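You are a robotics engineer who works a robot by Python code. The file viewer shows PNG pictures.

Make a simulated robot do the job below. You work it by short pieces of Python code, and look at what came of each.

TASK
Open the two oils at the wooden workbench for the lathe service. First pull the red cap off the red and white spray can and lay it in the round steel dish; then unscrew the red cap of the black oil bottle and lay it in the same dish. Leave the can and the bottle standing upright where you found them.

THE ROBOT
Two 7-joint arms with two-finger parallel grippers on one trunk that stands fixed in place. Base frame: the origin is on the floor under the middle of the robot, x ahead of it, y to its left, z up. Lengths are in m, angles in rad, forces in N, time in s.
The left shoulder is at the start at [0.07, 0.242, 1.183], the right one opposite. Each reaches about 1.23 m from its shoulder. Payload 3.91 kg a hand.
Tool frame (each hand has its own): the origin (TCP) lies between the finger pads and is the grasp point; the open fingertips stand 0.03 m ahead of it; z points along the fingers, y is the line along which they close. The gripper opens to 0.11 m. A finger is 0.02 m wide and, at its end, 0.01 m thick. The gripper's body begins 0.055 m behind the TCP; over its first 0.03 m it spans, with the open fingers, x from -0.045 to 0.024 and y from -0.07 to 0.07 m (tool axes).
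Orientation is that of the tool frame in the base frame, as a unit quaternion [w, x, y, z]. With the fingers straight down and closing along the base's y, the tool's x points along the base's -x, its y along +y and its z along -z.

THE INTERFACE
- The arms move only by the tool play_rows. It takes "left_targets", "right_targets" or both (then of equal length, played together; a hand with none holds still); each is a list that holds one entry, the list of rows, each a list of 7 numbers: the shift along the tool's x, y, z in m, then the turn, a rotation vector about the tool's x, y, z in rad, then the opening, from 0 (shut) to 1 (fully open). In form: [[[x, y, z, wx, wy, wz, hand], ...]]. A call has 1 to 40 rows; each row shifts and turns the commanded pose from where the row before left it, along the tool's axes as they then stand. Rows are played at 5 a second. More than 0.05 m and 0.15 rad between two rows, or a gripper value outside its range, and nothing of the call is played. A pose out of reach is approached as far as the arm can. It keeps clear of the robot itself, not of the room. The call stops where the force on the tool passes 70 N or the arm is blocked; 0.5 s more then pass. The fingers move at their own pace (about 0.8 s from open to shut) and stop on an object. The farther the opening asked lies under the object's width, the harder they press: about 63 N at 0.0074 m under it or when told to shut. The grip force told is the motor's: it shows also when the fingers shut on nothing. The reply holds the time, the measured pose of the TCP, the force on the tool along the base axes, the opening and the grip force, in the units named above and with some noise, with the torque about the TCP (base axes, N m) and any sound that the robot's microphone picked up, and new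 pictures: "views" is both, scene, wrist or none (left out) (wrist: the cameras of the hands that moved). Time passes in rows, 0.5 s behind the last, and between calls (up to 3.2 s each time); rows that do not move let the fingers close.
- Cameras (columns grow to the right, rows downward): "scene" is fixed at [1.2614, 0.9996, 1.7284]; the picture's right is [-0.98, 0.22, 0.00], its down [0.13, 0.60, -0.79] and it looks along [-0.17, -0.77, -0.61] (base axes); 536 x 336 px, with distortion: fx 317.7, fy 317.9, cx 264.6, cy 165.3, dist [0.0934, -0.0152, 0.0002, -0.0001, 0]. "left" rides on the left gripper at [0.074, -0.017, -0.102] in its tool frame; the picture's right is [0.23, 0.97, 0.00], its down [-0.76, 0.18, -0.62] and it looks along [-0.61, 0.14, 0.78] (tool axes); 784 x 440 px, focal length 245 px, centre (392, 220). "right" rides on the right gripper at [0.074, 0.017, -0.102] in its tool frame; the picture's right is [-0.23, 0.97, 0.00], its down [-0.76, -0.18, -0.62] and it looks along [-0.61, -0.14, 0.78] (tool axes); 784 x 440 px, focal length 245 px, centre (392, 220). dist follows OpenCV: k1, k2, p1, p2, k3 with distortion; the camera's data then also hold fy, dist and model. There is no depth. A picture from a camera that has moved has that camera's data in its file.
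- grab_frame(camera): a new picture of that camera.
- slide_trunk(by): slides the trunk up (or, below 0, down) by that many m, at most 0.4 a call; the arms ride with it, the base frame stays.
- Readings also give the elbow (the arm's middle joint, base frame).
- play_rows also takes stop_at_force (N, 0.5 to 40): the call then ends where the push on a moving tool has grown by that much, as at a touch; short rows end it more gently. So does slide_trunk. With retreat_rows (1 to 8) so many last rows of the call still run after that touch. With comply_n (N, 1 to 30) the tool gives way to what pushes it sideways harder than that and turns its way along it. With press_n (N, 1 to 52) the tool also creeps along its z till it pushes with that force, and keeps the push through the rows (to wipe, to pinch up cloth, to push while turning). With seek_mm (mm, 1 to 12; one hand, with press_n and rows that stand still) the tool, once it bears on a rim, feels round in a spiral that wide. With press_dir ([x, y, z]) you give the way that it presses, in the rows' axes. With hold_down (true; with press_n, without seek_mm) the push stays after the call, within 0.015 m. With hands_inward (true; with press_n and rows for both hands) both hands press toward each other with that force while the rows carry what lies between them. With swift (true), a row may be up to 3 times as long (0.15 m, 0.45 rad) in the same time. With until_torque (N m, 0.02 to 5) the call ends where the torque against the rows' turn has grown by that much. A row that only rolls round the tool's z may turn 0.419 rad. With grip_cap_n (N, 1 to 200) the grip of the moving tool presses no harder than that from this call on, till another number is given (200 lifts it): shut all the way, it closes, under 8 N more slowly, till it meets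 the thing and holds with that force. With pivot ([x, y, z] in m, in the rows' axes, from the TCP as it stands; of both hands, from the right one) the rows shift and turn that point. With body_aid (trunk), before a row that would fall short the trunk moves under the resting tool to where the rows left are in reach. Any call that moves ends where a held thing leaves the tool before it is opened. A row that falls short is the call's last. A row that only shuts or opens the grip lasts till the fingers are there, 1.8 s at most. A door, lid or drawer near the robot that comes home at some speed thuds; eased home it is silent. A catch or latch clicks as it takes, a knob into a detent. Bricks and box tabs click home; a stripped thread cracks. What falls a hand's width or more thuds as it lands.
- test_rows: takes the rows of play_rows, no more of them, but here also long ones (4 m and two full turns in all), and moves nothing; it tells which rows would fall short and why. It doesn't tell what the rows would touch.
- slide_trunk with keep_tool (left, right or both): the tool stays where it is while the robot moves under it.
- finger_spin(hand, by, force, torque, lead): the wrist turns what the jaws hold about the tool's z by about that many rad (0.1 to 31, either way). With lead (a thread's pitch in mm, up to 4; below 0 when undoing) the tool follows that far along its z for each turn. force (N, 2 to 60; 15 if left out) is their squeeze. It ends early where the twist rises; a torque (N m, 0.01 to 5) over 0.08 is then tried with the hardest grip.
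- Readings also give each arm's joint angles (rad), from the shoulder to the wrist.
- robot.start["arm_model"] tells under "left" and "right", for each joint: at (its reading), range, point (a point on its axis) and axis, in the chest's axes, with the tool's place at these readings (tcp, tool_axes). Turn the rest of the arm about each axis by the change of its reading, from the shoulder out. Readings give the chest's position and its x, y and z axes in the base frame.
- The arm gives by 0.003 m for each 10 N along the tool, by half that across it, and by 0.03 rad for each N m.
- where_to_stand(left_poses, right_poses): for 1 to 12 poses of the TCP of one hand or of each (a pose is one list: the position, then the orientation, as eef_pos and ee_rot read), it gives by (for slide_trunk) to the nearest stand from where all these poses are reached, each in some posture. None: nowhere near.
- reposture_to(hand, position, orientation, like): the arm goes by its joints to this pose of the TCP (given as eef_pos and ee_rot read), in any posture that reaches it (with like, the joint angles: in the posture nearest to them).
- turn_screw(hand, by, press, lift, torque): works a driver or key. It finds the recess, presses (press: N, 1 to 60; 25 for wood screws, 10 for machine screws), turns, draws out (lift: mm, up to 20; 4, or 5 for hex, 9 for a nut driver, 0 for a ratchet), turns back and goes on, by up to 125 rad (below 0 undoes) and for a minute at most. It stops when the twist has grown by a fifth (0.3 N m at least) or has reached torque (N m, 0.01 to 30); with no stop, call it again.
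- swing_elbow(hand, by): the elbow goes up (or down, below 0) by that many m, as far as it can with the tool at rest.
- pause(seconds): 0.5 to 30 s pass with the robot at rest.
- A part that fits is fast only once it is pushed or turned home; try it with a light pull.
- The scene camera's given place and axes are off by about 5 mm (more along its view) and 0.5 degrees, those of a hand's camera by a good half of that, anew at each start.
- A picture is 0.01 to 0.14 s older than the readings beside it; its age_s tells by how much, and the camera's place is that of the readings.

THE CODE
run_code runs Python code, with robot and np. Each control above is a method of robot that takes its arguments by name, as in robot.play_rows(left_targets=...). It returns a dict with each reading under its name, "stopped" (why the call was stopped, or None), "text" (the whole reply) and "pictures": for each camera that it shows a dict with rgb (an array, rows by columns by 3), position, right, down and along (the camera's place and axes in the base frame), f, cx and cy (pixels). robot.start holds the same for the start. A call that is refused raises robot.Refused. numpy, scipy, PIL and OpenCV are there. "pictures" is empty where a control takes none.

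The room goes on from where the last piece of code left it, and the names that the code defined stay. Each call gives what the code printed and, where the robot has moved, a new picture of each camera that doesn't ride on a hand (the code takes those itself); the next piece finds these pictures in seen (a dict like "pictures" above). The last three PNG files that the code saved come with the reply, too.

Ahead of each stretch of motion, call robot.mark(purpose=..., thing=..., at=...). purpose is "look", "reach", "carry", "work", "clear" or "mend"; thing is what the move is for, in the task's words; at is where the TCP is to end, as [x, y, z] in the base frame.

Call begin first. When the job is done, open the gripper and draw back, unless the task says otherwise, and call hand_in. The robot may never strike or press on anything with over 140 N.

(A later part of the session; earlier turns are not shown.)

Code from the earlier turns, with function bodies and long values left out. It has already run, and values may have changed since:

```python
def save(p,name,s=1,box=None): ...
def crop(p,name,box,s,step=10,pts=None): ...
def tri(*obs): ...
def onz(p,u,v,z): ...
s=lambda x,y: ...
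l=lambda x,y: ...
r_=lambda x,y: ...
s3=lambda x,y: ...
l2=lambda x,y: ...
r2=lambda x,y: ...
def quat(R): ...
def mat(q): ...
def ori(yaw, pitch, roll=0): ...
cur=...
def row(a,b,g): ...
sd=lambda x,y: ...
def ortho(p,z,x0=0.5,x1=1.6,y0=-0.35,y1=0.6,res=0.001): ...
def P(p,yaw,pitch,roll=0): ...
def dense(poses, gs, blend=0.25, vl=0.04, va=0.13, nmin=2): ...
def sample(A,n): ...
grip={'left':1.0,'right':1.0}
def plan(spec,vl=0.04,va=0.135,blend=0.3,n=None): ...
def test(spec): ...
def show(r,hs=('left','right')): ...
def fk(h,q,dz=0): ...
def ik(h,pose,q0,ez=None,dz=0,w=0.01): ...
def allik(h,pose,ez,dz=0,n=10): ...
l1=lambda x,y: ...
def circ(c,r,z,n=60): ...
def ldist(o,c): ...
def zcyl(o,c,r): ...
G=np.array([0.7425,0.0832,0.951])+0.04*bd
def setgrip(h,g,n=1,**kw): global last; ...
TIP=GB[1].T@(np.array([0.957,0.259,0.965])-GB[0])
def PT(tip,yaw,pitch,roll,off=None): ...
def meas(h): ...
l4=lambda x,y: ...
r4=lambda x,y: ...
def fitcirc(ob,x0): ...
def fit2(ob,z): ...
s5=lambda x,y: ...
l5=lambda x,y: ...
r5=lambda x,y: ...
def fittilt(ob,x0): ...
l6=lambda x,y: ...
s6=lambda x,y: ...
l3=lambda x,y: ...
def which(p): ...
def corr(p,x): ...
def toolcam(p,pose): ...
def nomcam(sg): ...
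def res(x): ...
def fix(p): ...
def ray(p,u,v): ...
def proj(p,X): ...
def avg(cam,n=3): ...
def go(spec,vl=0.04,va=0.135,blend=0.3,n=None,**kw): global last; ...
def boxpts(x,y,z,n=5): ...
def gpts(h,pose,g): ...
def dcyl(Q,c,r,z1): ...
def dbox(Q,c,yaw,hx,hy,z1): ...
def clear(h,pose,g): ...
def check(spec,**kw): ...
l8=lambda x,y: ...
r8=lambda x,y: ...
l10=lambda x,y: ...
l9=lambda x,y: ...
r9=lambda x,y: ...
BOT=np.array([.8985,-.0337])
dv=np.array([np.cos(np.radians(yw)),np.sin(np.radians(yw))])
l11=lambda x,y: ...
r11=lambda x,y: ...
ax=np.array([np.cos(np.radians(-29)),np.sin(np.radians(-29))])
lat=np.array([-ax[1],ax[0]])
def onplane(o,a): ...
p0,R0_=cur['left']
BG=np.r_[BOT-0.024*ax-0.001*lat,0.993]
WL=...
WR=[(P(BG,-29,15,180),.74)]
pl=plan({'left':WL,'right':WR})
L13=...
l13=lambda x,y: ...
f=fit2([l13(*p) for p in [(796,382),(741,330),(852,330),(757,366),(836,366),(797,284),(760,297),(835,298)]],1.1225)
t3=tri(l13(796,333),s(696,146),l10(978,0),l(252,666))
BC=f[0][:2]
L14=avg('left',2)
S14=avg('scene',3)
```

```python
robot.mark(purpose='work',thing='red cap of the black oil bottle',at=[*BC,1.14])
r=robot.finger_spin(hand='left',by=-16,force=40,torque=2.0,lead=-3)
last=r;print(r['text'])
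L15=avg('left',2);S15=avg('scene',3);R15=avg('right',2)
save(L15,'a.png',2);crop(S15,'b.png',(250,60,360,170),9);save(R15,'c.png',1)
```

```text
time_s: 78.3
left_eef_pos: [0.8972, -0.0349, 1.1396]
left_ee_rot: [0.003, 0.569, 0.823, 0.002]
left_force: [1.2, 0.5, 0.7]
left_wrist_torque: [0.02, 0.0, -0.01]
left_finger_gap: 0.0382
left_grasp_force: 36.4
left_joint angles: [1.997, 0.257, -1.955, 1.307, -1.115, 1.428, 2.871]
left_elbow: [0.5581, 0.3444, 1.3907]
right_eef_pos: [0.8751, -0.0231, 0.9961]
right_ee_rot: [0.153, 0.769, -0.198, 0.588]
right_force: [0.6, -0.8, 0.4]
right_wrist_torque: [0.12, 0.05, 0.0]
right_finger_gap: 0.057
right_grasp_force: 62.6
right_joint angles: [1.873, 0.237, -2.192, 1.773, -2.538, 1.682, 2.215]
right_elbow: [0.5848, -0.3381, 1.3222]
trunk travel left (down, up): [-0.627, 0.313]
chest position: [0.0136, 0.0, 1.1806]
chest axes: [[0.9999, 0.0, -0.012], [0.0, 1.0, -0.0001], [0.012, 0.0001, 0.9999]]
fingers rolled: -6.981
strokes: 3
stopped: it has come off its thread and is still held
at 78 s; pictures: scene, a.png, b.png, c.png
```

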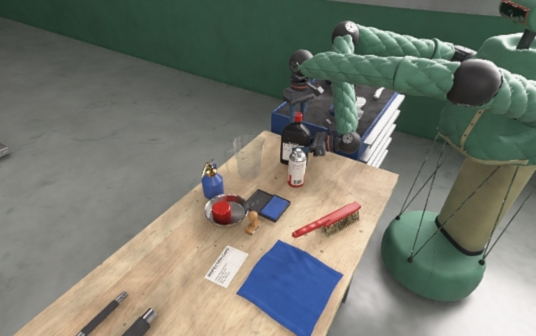

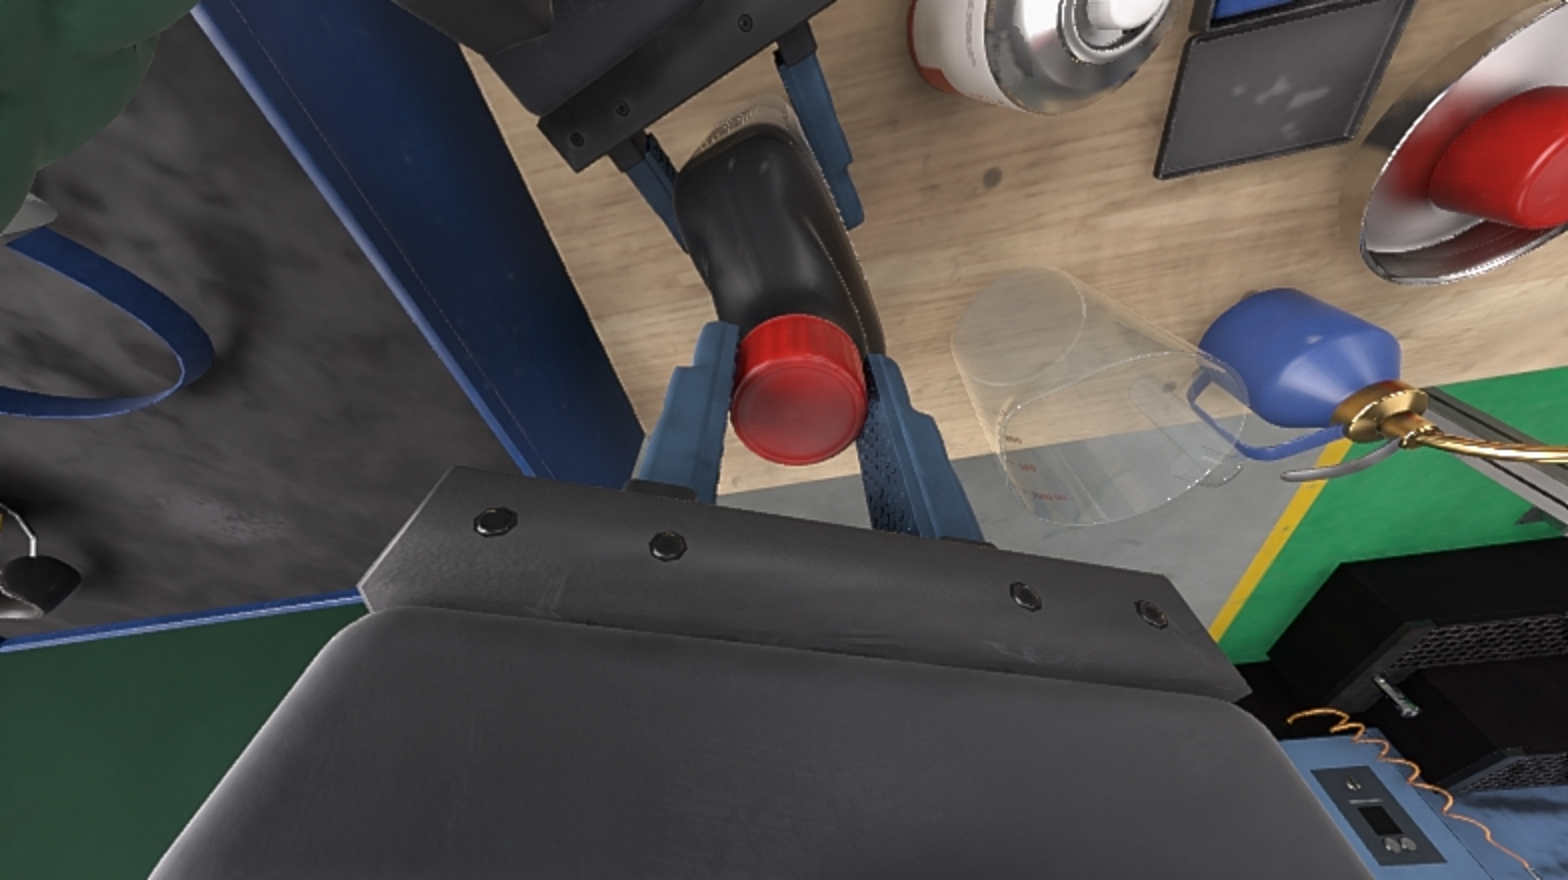

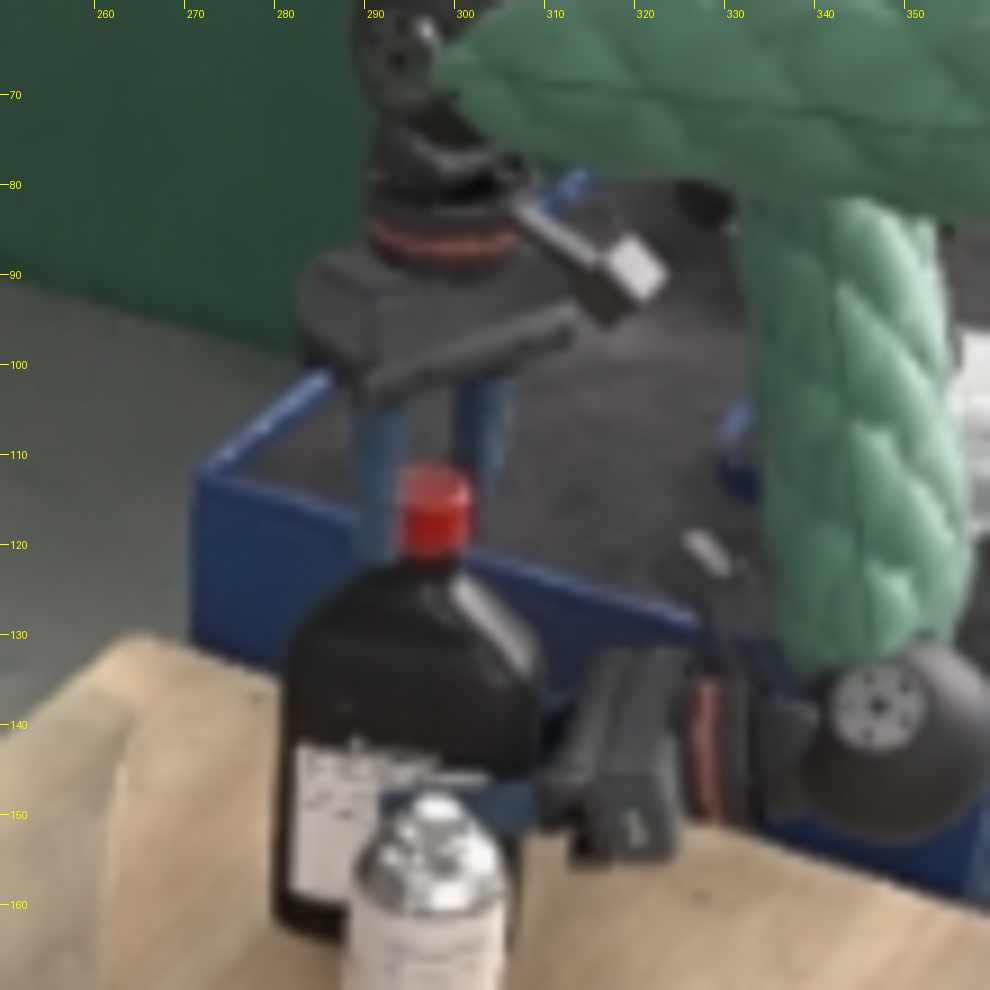

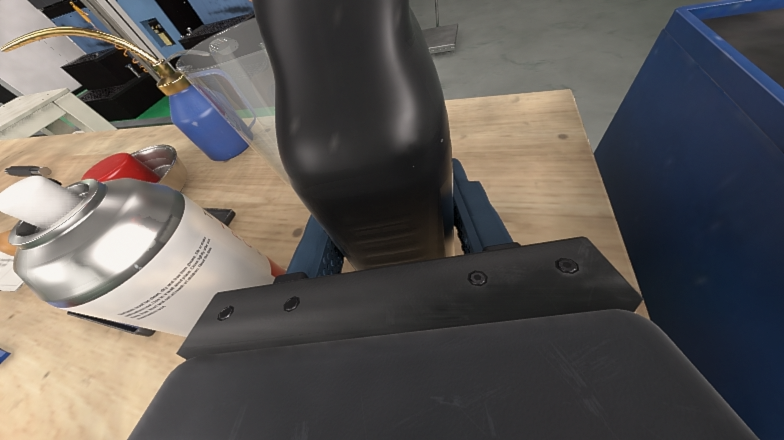

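```python
M=meas('left');yaw0=np.degrees(np.arctan2(M[1][1,0],M[1][0,0]));print(yaw0)
cur['left']=M;grip['left']=0
CB2=np.array([0,0,0.019]);yw2=20;dv2=np.array([np.cos(np.radians(yw2)),np.sin(np.radians(yw2))])
DISH=np.array([1.2185,.2195]);C2=DISH-0.040*dv2
robot.mark(purpose='carry',thing='red cap of the black oil bottle, to the round steel dish',at=PT([*C2,0.933],yw2,62,180,CB2)[0].tolist())
r=go({'left':[((M[0]+[0,0,0.03],M[1]),0)]},vl=0.008,stop_at_force=10,grip_cap_n=40)
WL=[(P([0.93,0.01,1.19],0,88,360-yaw0+12),0),(PT([1.10,0.175,1.08],yw2,66,175,CB2),0),(PT([*(C2-0.01*dv2),0.995],yw2,62,180,CB2),0),(PT([*C2,0.97],yw2,62,180,CB2),0)]
pr,Rr=cur['right']
WR=[((pr+np.r_[-0.085*ax,0.015],Rr),.76),(P([0.755,-0.03,1.09],-20,17,180),.8),(P([0.73,-0.2,1.2],10,20,180),.8)]
grip['right']=.74;check({'left':WL,'right':WR});grip['right']=0
print(clear('left',PT([*C2,0.933],yw2,62,180,CB2),.42));test({'left':WL+[(PT([*C2,0.93],yw2,62,180,CB2),0)]})
S15=avg('scene',3);crop(S15,'b.png',(250,50,360,170),8)
```

```text
110.68161725540745
6 rows
t 80.1 stopped None {}
left [0.8975, -0.0352, 1.169] err [ 0.0003 -0.0003 -0.0006] 0.0 F [0.7, -0.3, 0.1] T [-0.03, 0.02, 0.0] gap 0.0382 36.6 
  q [2.021, 0.255, -1.939, 1.29, -1.1, 1.463, 2.862] elbow [0.5547, 0.3454, 1.4007]
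left 41 {'can': (0.057, 27), 'bottle': (0.06, 0), 'bcap': (0.016, 0), 'jug': (0.049, 37), 'stamp': (0.059, 40), 'spout': (0.068, 40), 'oiler': (0.065, 40), 'rim': (0.034, 40), 'table': (0.057, 40)}
right 41 {'can': (0.034, 1), 'bottle': (0.011, 7), 'bcap': (0.02, 0), 'jug': (0.101, 0), 'stamp': (0.334, 0), 'spout': (0.335, 0), 'oiler': (0.294, 0), 'rim': (0.29, 0), 'table': (0.064, 0)}
hands 0.084 0
{'can': np.float64(0.1051799618929473), 'bottle': np.float64(0.19794997953486118), 'bcap': np.float64(0.2122001086825134), 'jug': np.float64(0.05185991252117608), 'stamp': np.float64(0.03225346008538795), 'spout': np.float64(0.07521208999977573), 'oiler': np.float64(0.04426118779220739), 'rim': np.float64(0.008005518492919457), 'table': np.float64(0.019592860850692895)}
left hand would fall short: row 1, 2 (row 1: joint 3, 7 at its end (1 is at the shoulder); short by 0.049 m and 2.426 rad; another posture of the arm reaches the last pose; with body_aid the robot looks for a place from which the rows are in reach)
at 80 s; pictures: scene, b.png
```

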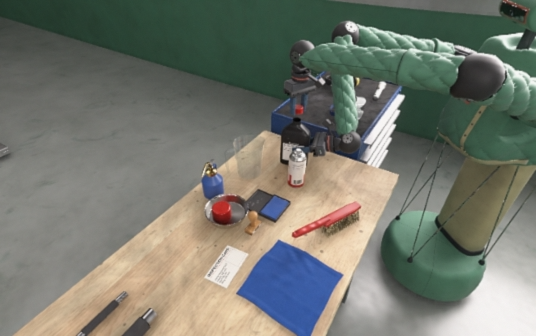

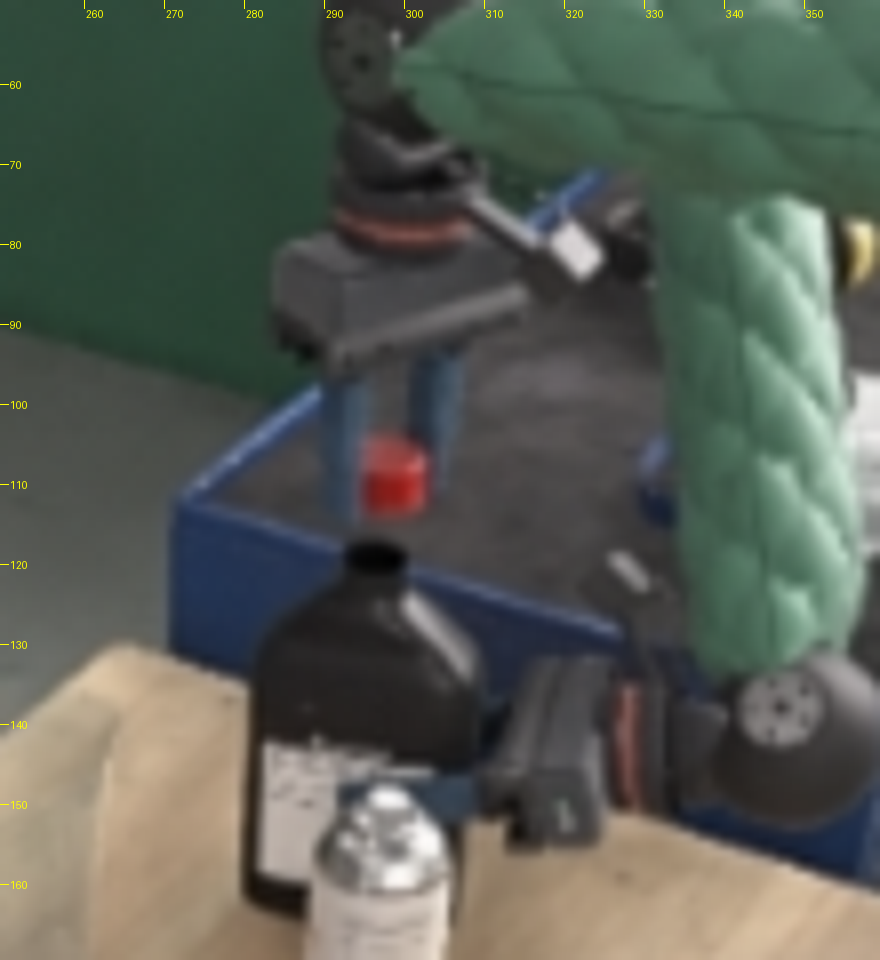

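```python
WL[0]=(P([0.93,0.01,1.185],0,87,180-yaw0+14),0)
grip['right']=.74;check({'left':WL,'right':WR});pl=plan({'left':WL,'right':WR});grip['right']=0
if robot.test_rows(**{h+'_targets':[pl[h][0]] for h in pl})['text'].startswith('every'):
    robot.mark(purpose='clear',thing='black oil bottle',at=WR[-1][0][0].tolist())
    setgrip('right',.74)
    robot.mark(purpose='carry',thing='red cap of the black oil bottle, to the round steel dish',at=PT([*C2,0.933],yw2,62,180,CB2)[0].tolist())
    r=go({'left':WL,'right':WR})
    S16=avg('scene',3);L16=avg('left',3);R16=avg('right',3)
    save(L16,'a.png',2);save(S16,'b.png',3);save(R16,'c.png',2)
```

```text
left 17 {'can': (0.053, 6), 'bottle': (0.062, 0), 'bcap': (0.018, 0), 'jug': (0.048, 13), 'stamp': (0.059, 16), 'spout': (0.068, 16), 'oiler': (0.065, 16), 'rim': (0.034, 16), 'table': (0.057, 16)}
right 17 {'can': (0.034, 0), 'bottle': (0.012, 2), 'bcap': (0.02, 0), 'jug': (0.106, 0), 'stamp': (0.335, 0), 'spout': (0.339, 0), 'oiler': (0.298, 0), 'rim': (0.293, 0), 'table': (0.065, 0)}
hands 0.092 0
every row is in reach
t 81.0 stopped None {}
right [0.8728, -0.0225, 0.9945] err [-0.0042  0.0004  0.0015] 0.007 F [0.2, -1.0, 0.8] T [0.0, 0.01, -0.01] gap 0.0809 0.0 
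  q [1.873, 0.239, -2.192, 1.777, -2.538, 1.682, 2.215] elbow [0.5853, -0.3401, 1.3193]
17 rows
t 85.6 stopped None {}
left [1.1739, 0.2013, 0.9872] err [ 0.0014 -0.0015  0.0004] 0.006 F [-0.7, 0.3, 0.5] T [-0.02, 0.01, -0.02] gap 0.0382 36.9 
  q [1.679, 0.211, -1.991, 0.637, -1.552, 1.068, 0.852] elbow [0.6035, 0.3241, 1.2233]
right [0.7277, -0.1998, 1.2019] err [-0.0023  0.0002  0.0019] 0.002 F [-0.7, 0.0, 0.7] T [0.0, 0.02, 0.02] gap 0.0872 0.1 
  q [2.227, 0.99, -2.1, 2.335, -2.585, 1.018, 1.6] elbow [0.3384, -0.6775, 1.3651]
at 86 s; pictures: scene, a.png, b.png, c.png
```

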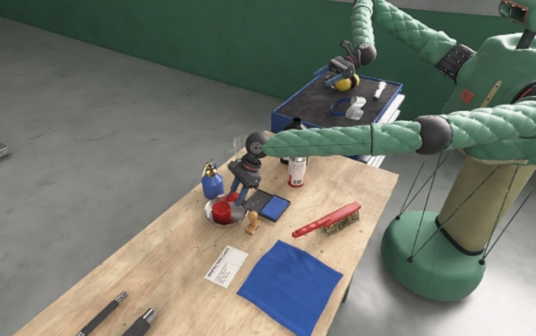

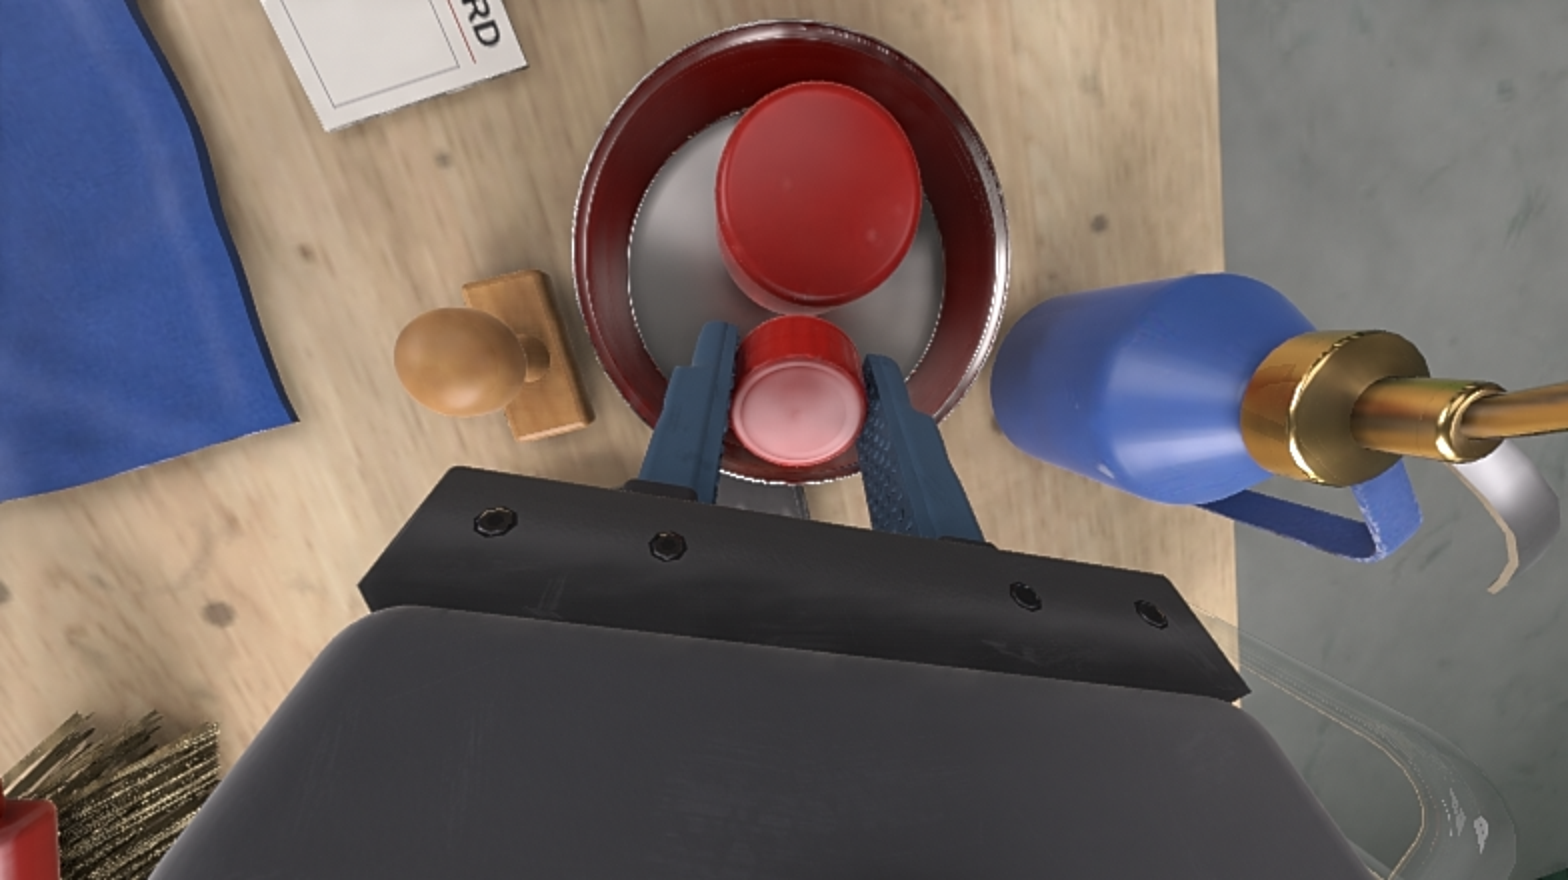

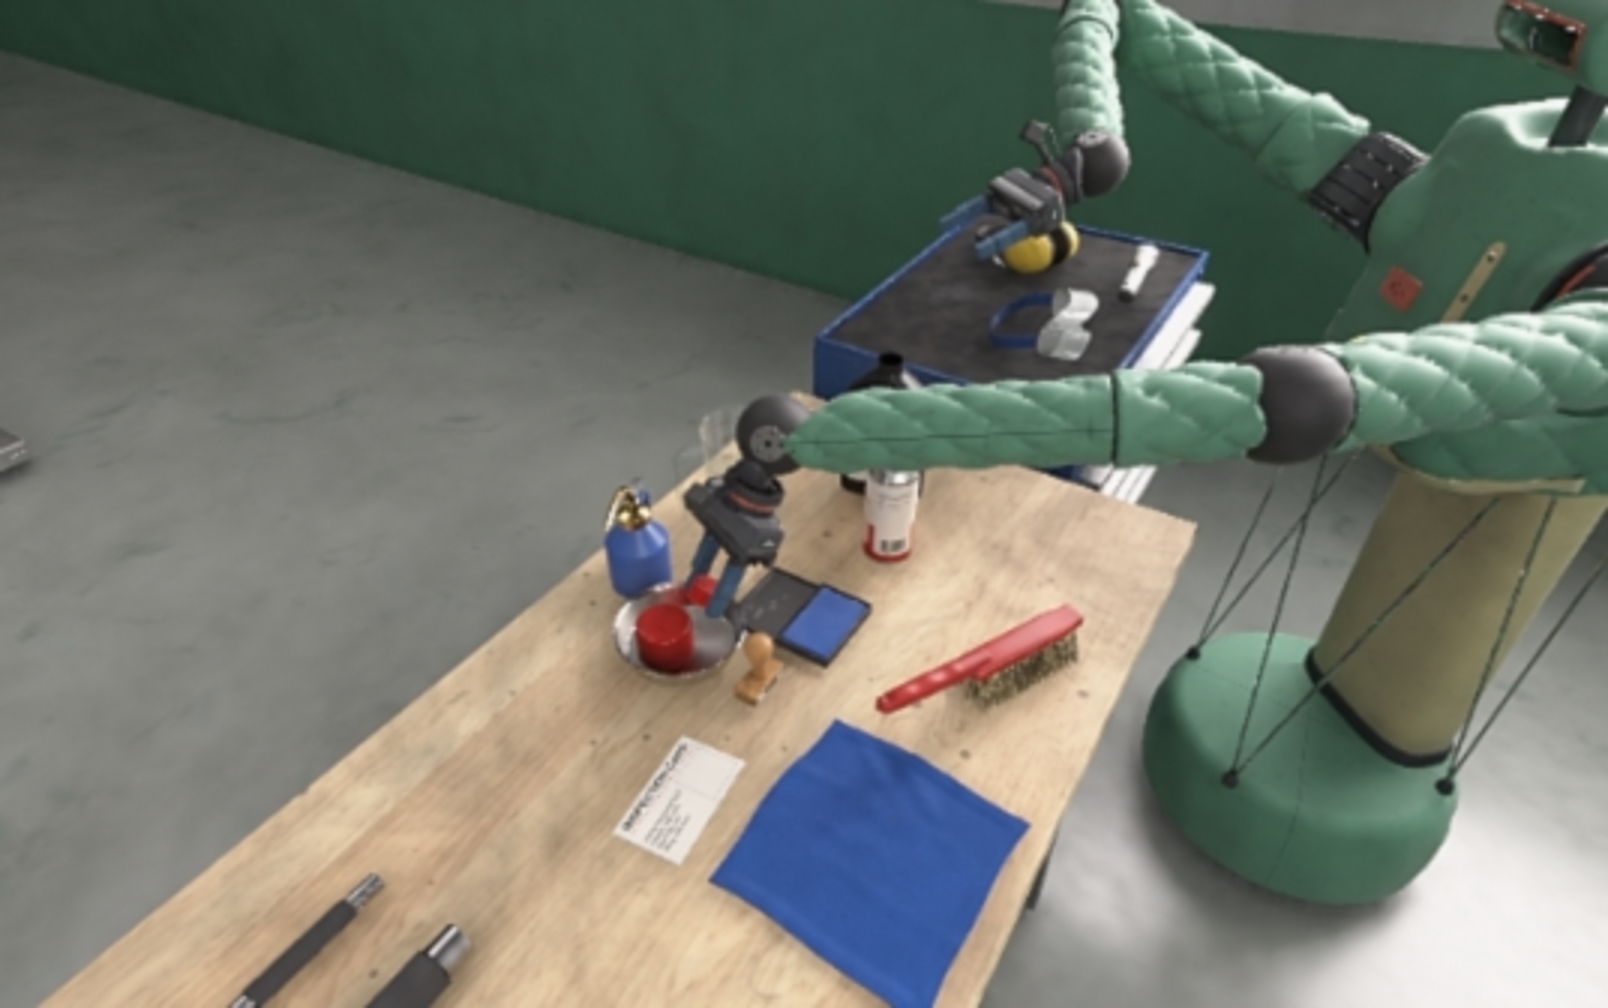

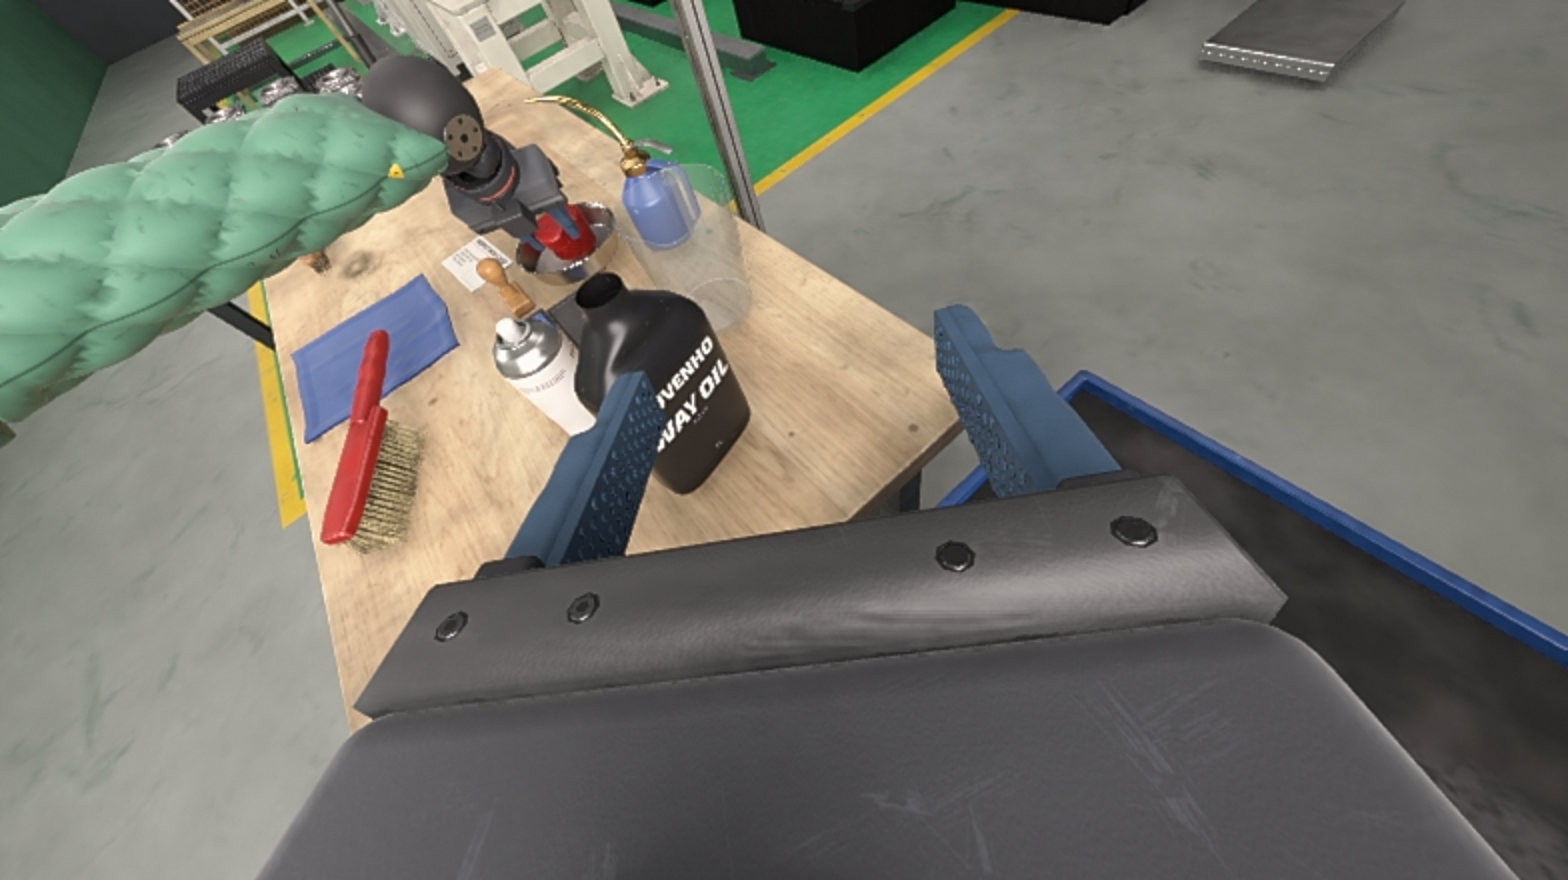

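```python
l16=lambda x,y:(L16,x/2-.5,y/2-.5)
d=fit2([l16(*p) for p in [(800,19),(572,250),(1011,260),(790,484),(640,85),(950,95),(610,400)]],0.938);print('dish',d)
print('cap1',fit2([l16(*p) for p in [(818,82),(718,195),(922,195),(820,307),(748,115),(893,272)]],0.954))
cp=fit2([l16(*p) for p in [(799,354),(731,410),(867,410),(799,466)]],0.98);M=meas('left')
o,dd=ray(*l16(799,411));o=M[1].T@(o-M[0]);dd=M[1].T@dd;print('cap top in tool',o+dd*(-o[0]/dd[0]),o+dd*((0.009-o[2])/dd[2]))
C2=d[0][:2]-0.040*dv2
r=go({'left':[(PT([*C2,0.9315],yw2,62,180,CB2),0)]},vl=0.005,stop_at_force=3)
M=meas('left');print('cap',M[0]+M[1]@CB2)
S17=avg('scene',3);L17=avg('left',2)
save(L17,'a.png',2);crop(S17,'b.png',(180,130,320,260),8)
```

```text
dish (array([1.2155, 0.2191, 0.0757]), np.float64(0.0024))
cap1 (array([1.2348, 0.2259, 0.0313]), np.float64(0.0003))
cap top in tool [ 0.         -0.00011459  0.00804579] [-6.43754411e-04  7.35257473e-05  9.00000000e-03]
10 rows
t 88.0 stopped None {}
left [1.1686, 0.2015, 0.9486] err [-0.0009 -0.0009  0.0003] 0.006 F [-0.1, -0.5, 0.0] T [0.0, -0.04, -0.02] gap 0.0382 36.7 
  q [1.648, 0.218, -2.002, 0.656, -1.571, 1.031, 0.88] elbow [0.6037, 0.3278, 1.2055]
cap [1.17693449 0.20456666 0.93180322]
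at 88 s; pictures: scene, a.png, b.png
```

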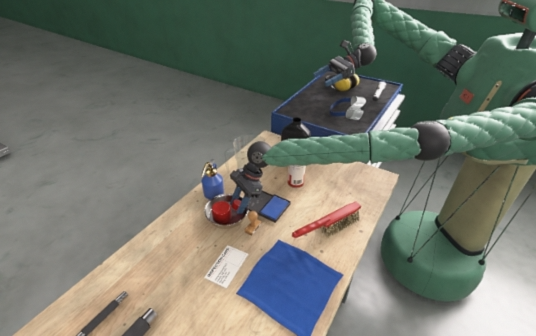

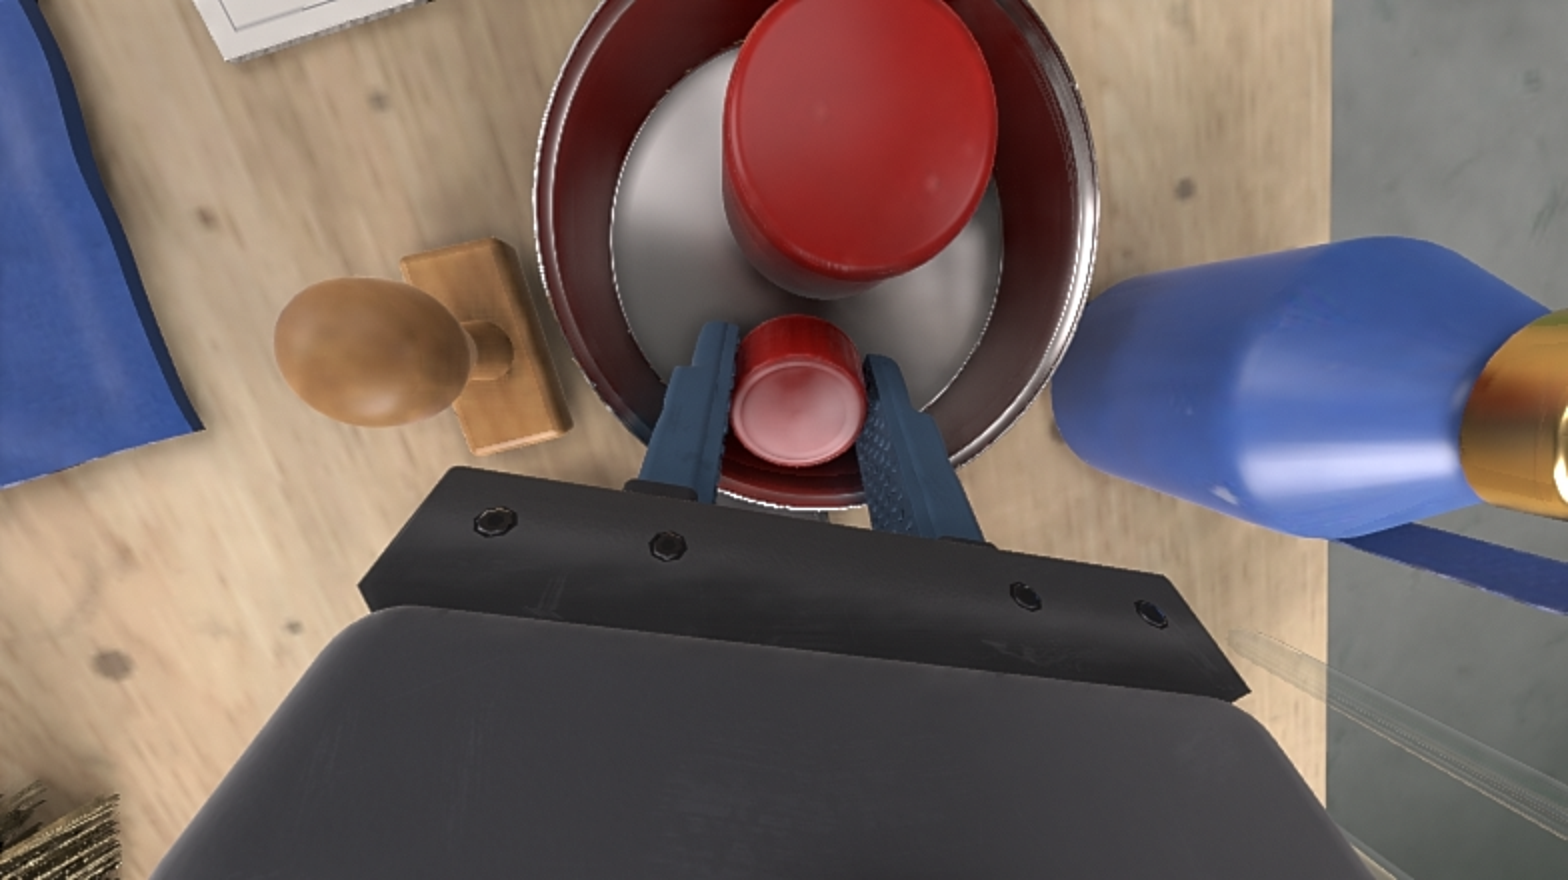

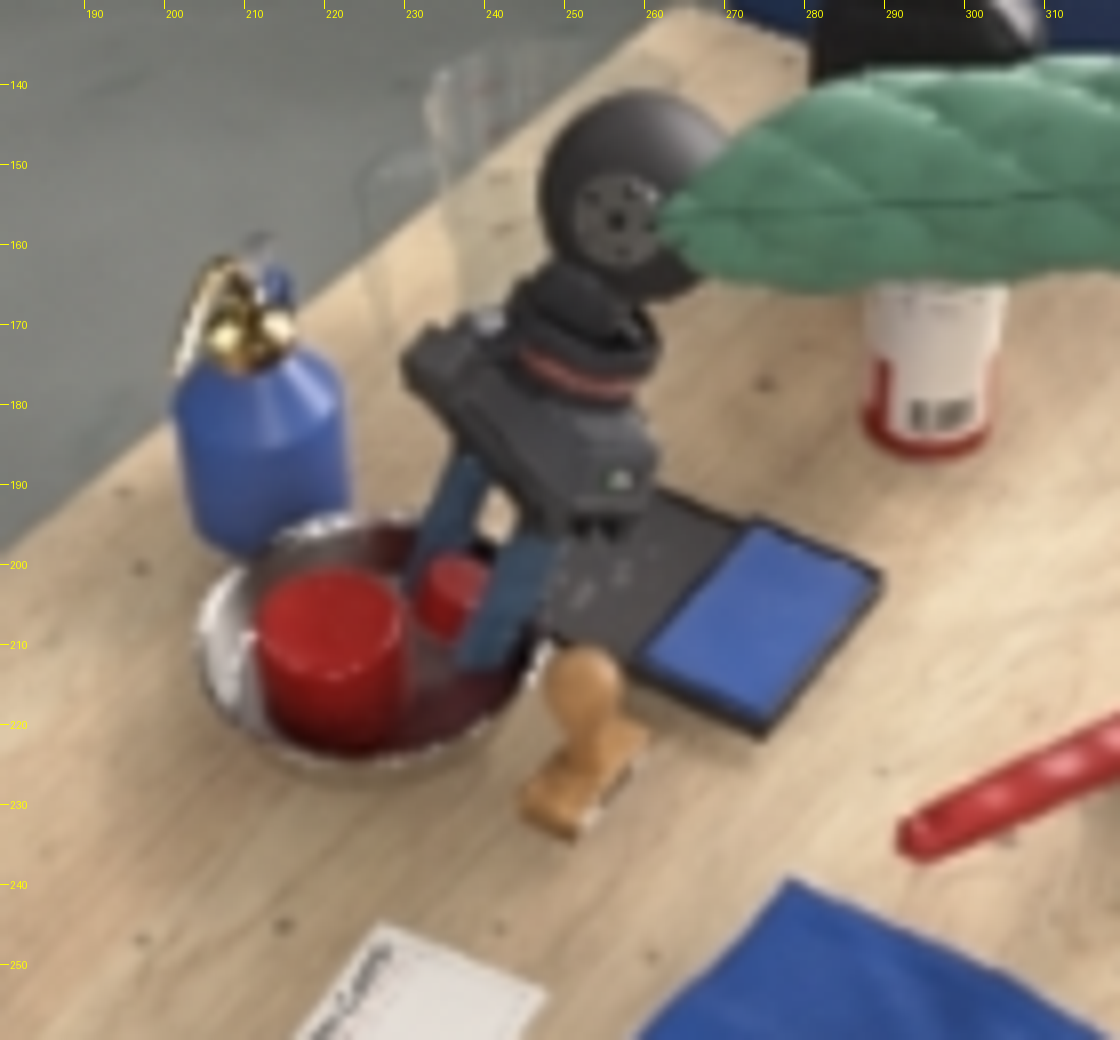

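```python
p0,R0_=cur['left'];PG=np.array([0.8144,0.3213,0.9515])
WL=[((p0+np.r_[-0.008*dv2,0.06],R0_),.43),(P([1.06,0.225,1.085],20,52,180),.55),(P([0.84,0.32,1.06],20,32,180),.62),(P(PG+[0,0,0.055],20,30,180),.62)]
grip['left']=.42;check({'left':WL});grip['left']=0
TIP2=ori(39.4,30,180).T@ori(39.4,36)@TIP
test({'left':WL+[(P(PG,20,30,180),.6),(P(PG+[0.03,0,.1],15,35,180),0),(PT([1.149,.182,.922],-12,68,180,TIP2),0),(PT([1.24,.231,.922],14,64,180,TIP2),0),(PT([1.396,.316,.922],20,58,180,TIP2),0),(P([.85,.22,1.12],30,35,180),0),(P(G+[0,0,.05],39.4,30,180),0),(P(G,39.4,30,180),0)]})
robot.mark(purpose='clear',thing='red cap of the black oil bottle',at=WL[0][0][0].tolist())
setgrip('left',.42,grip_cap_n=200)
robot.mark(purpose='reach',thing='wire brush, to push the round steel dish back',at=PG.tolist())
r=go({'left':WL})
S18=avg('scene',4);L18=avg('left',2);R18=avg('right',3)
save(L18,'a.png',2);save(S18,'b.png',3);ortho(L18,0.958,0.74,1.06,0.2,0.5,0.0003).save('c.png')
```

```text
left 15 {'can': (0.044, 7), 'bottle': (0.152, 7), 'bcap': (0.163, 6), 'jug': (0.05, 1), 'stamp': (0.034, 0), 'spout': (0.077, 1), 'oiler': (0.051, 0), 'rim': (0.01, 0), 'table': (0.031, 0)}
hands 0.318 7
every row is in reach
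every row is in reach
t 88.8 stopped None {}
left [1.1681, 0.2013, 0.9485] err [-0.0014 -0.0011  0.0002] 0.007 F [-0.6, 0.4, -0.5] T [0.0, -0.01, 0.0] gap 0.0463 0.0 
  q [1.648, 0.22, -2.0, 0.66, -1.569, 1.031, 0.871] elbow [0.6044, 0.3291, 1.21]
15 rows
t 92.9 stopped None {}
left [0.8179, 0.3208, 1.0053] err [ 0.0035 -0.0005 -0.0012] 0.005 F [0.5, 0.4, 0.2] T [-0.02, 0.01, 0.02] gap 0.0684 0.1 
  q [1.943, 0.93, -2.183, 2.086, -2.648, 1.271, 1.84] elbow [0.4027, 0.6575, 1.2882]
at 93 s; pictures: scene, a.png, b.png, c.png
```

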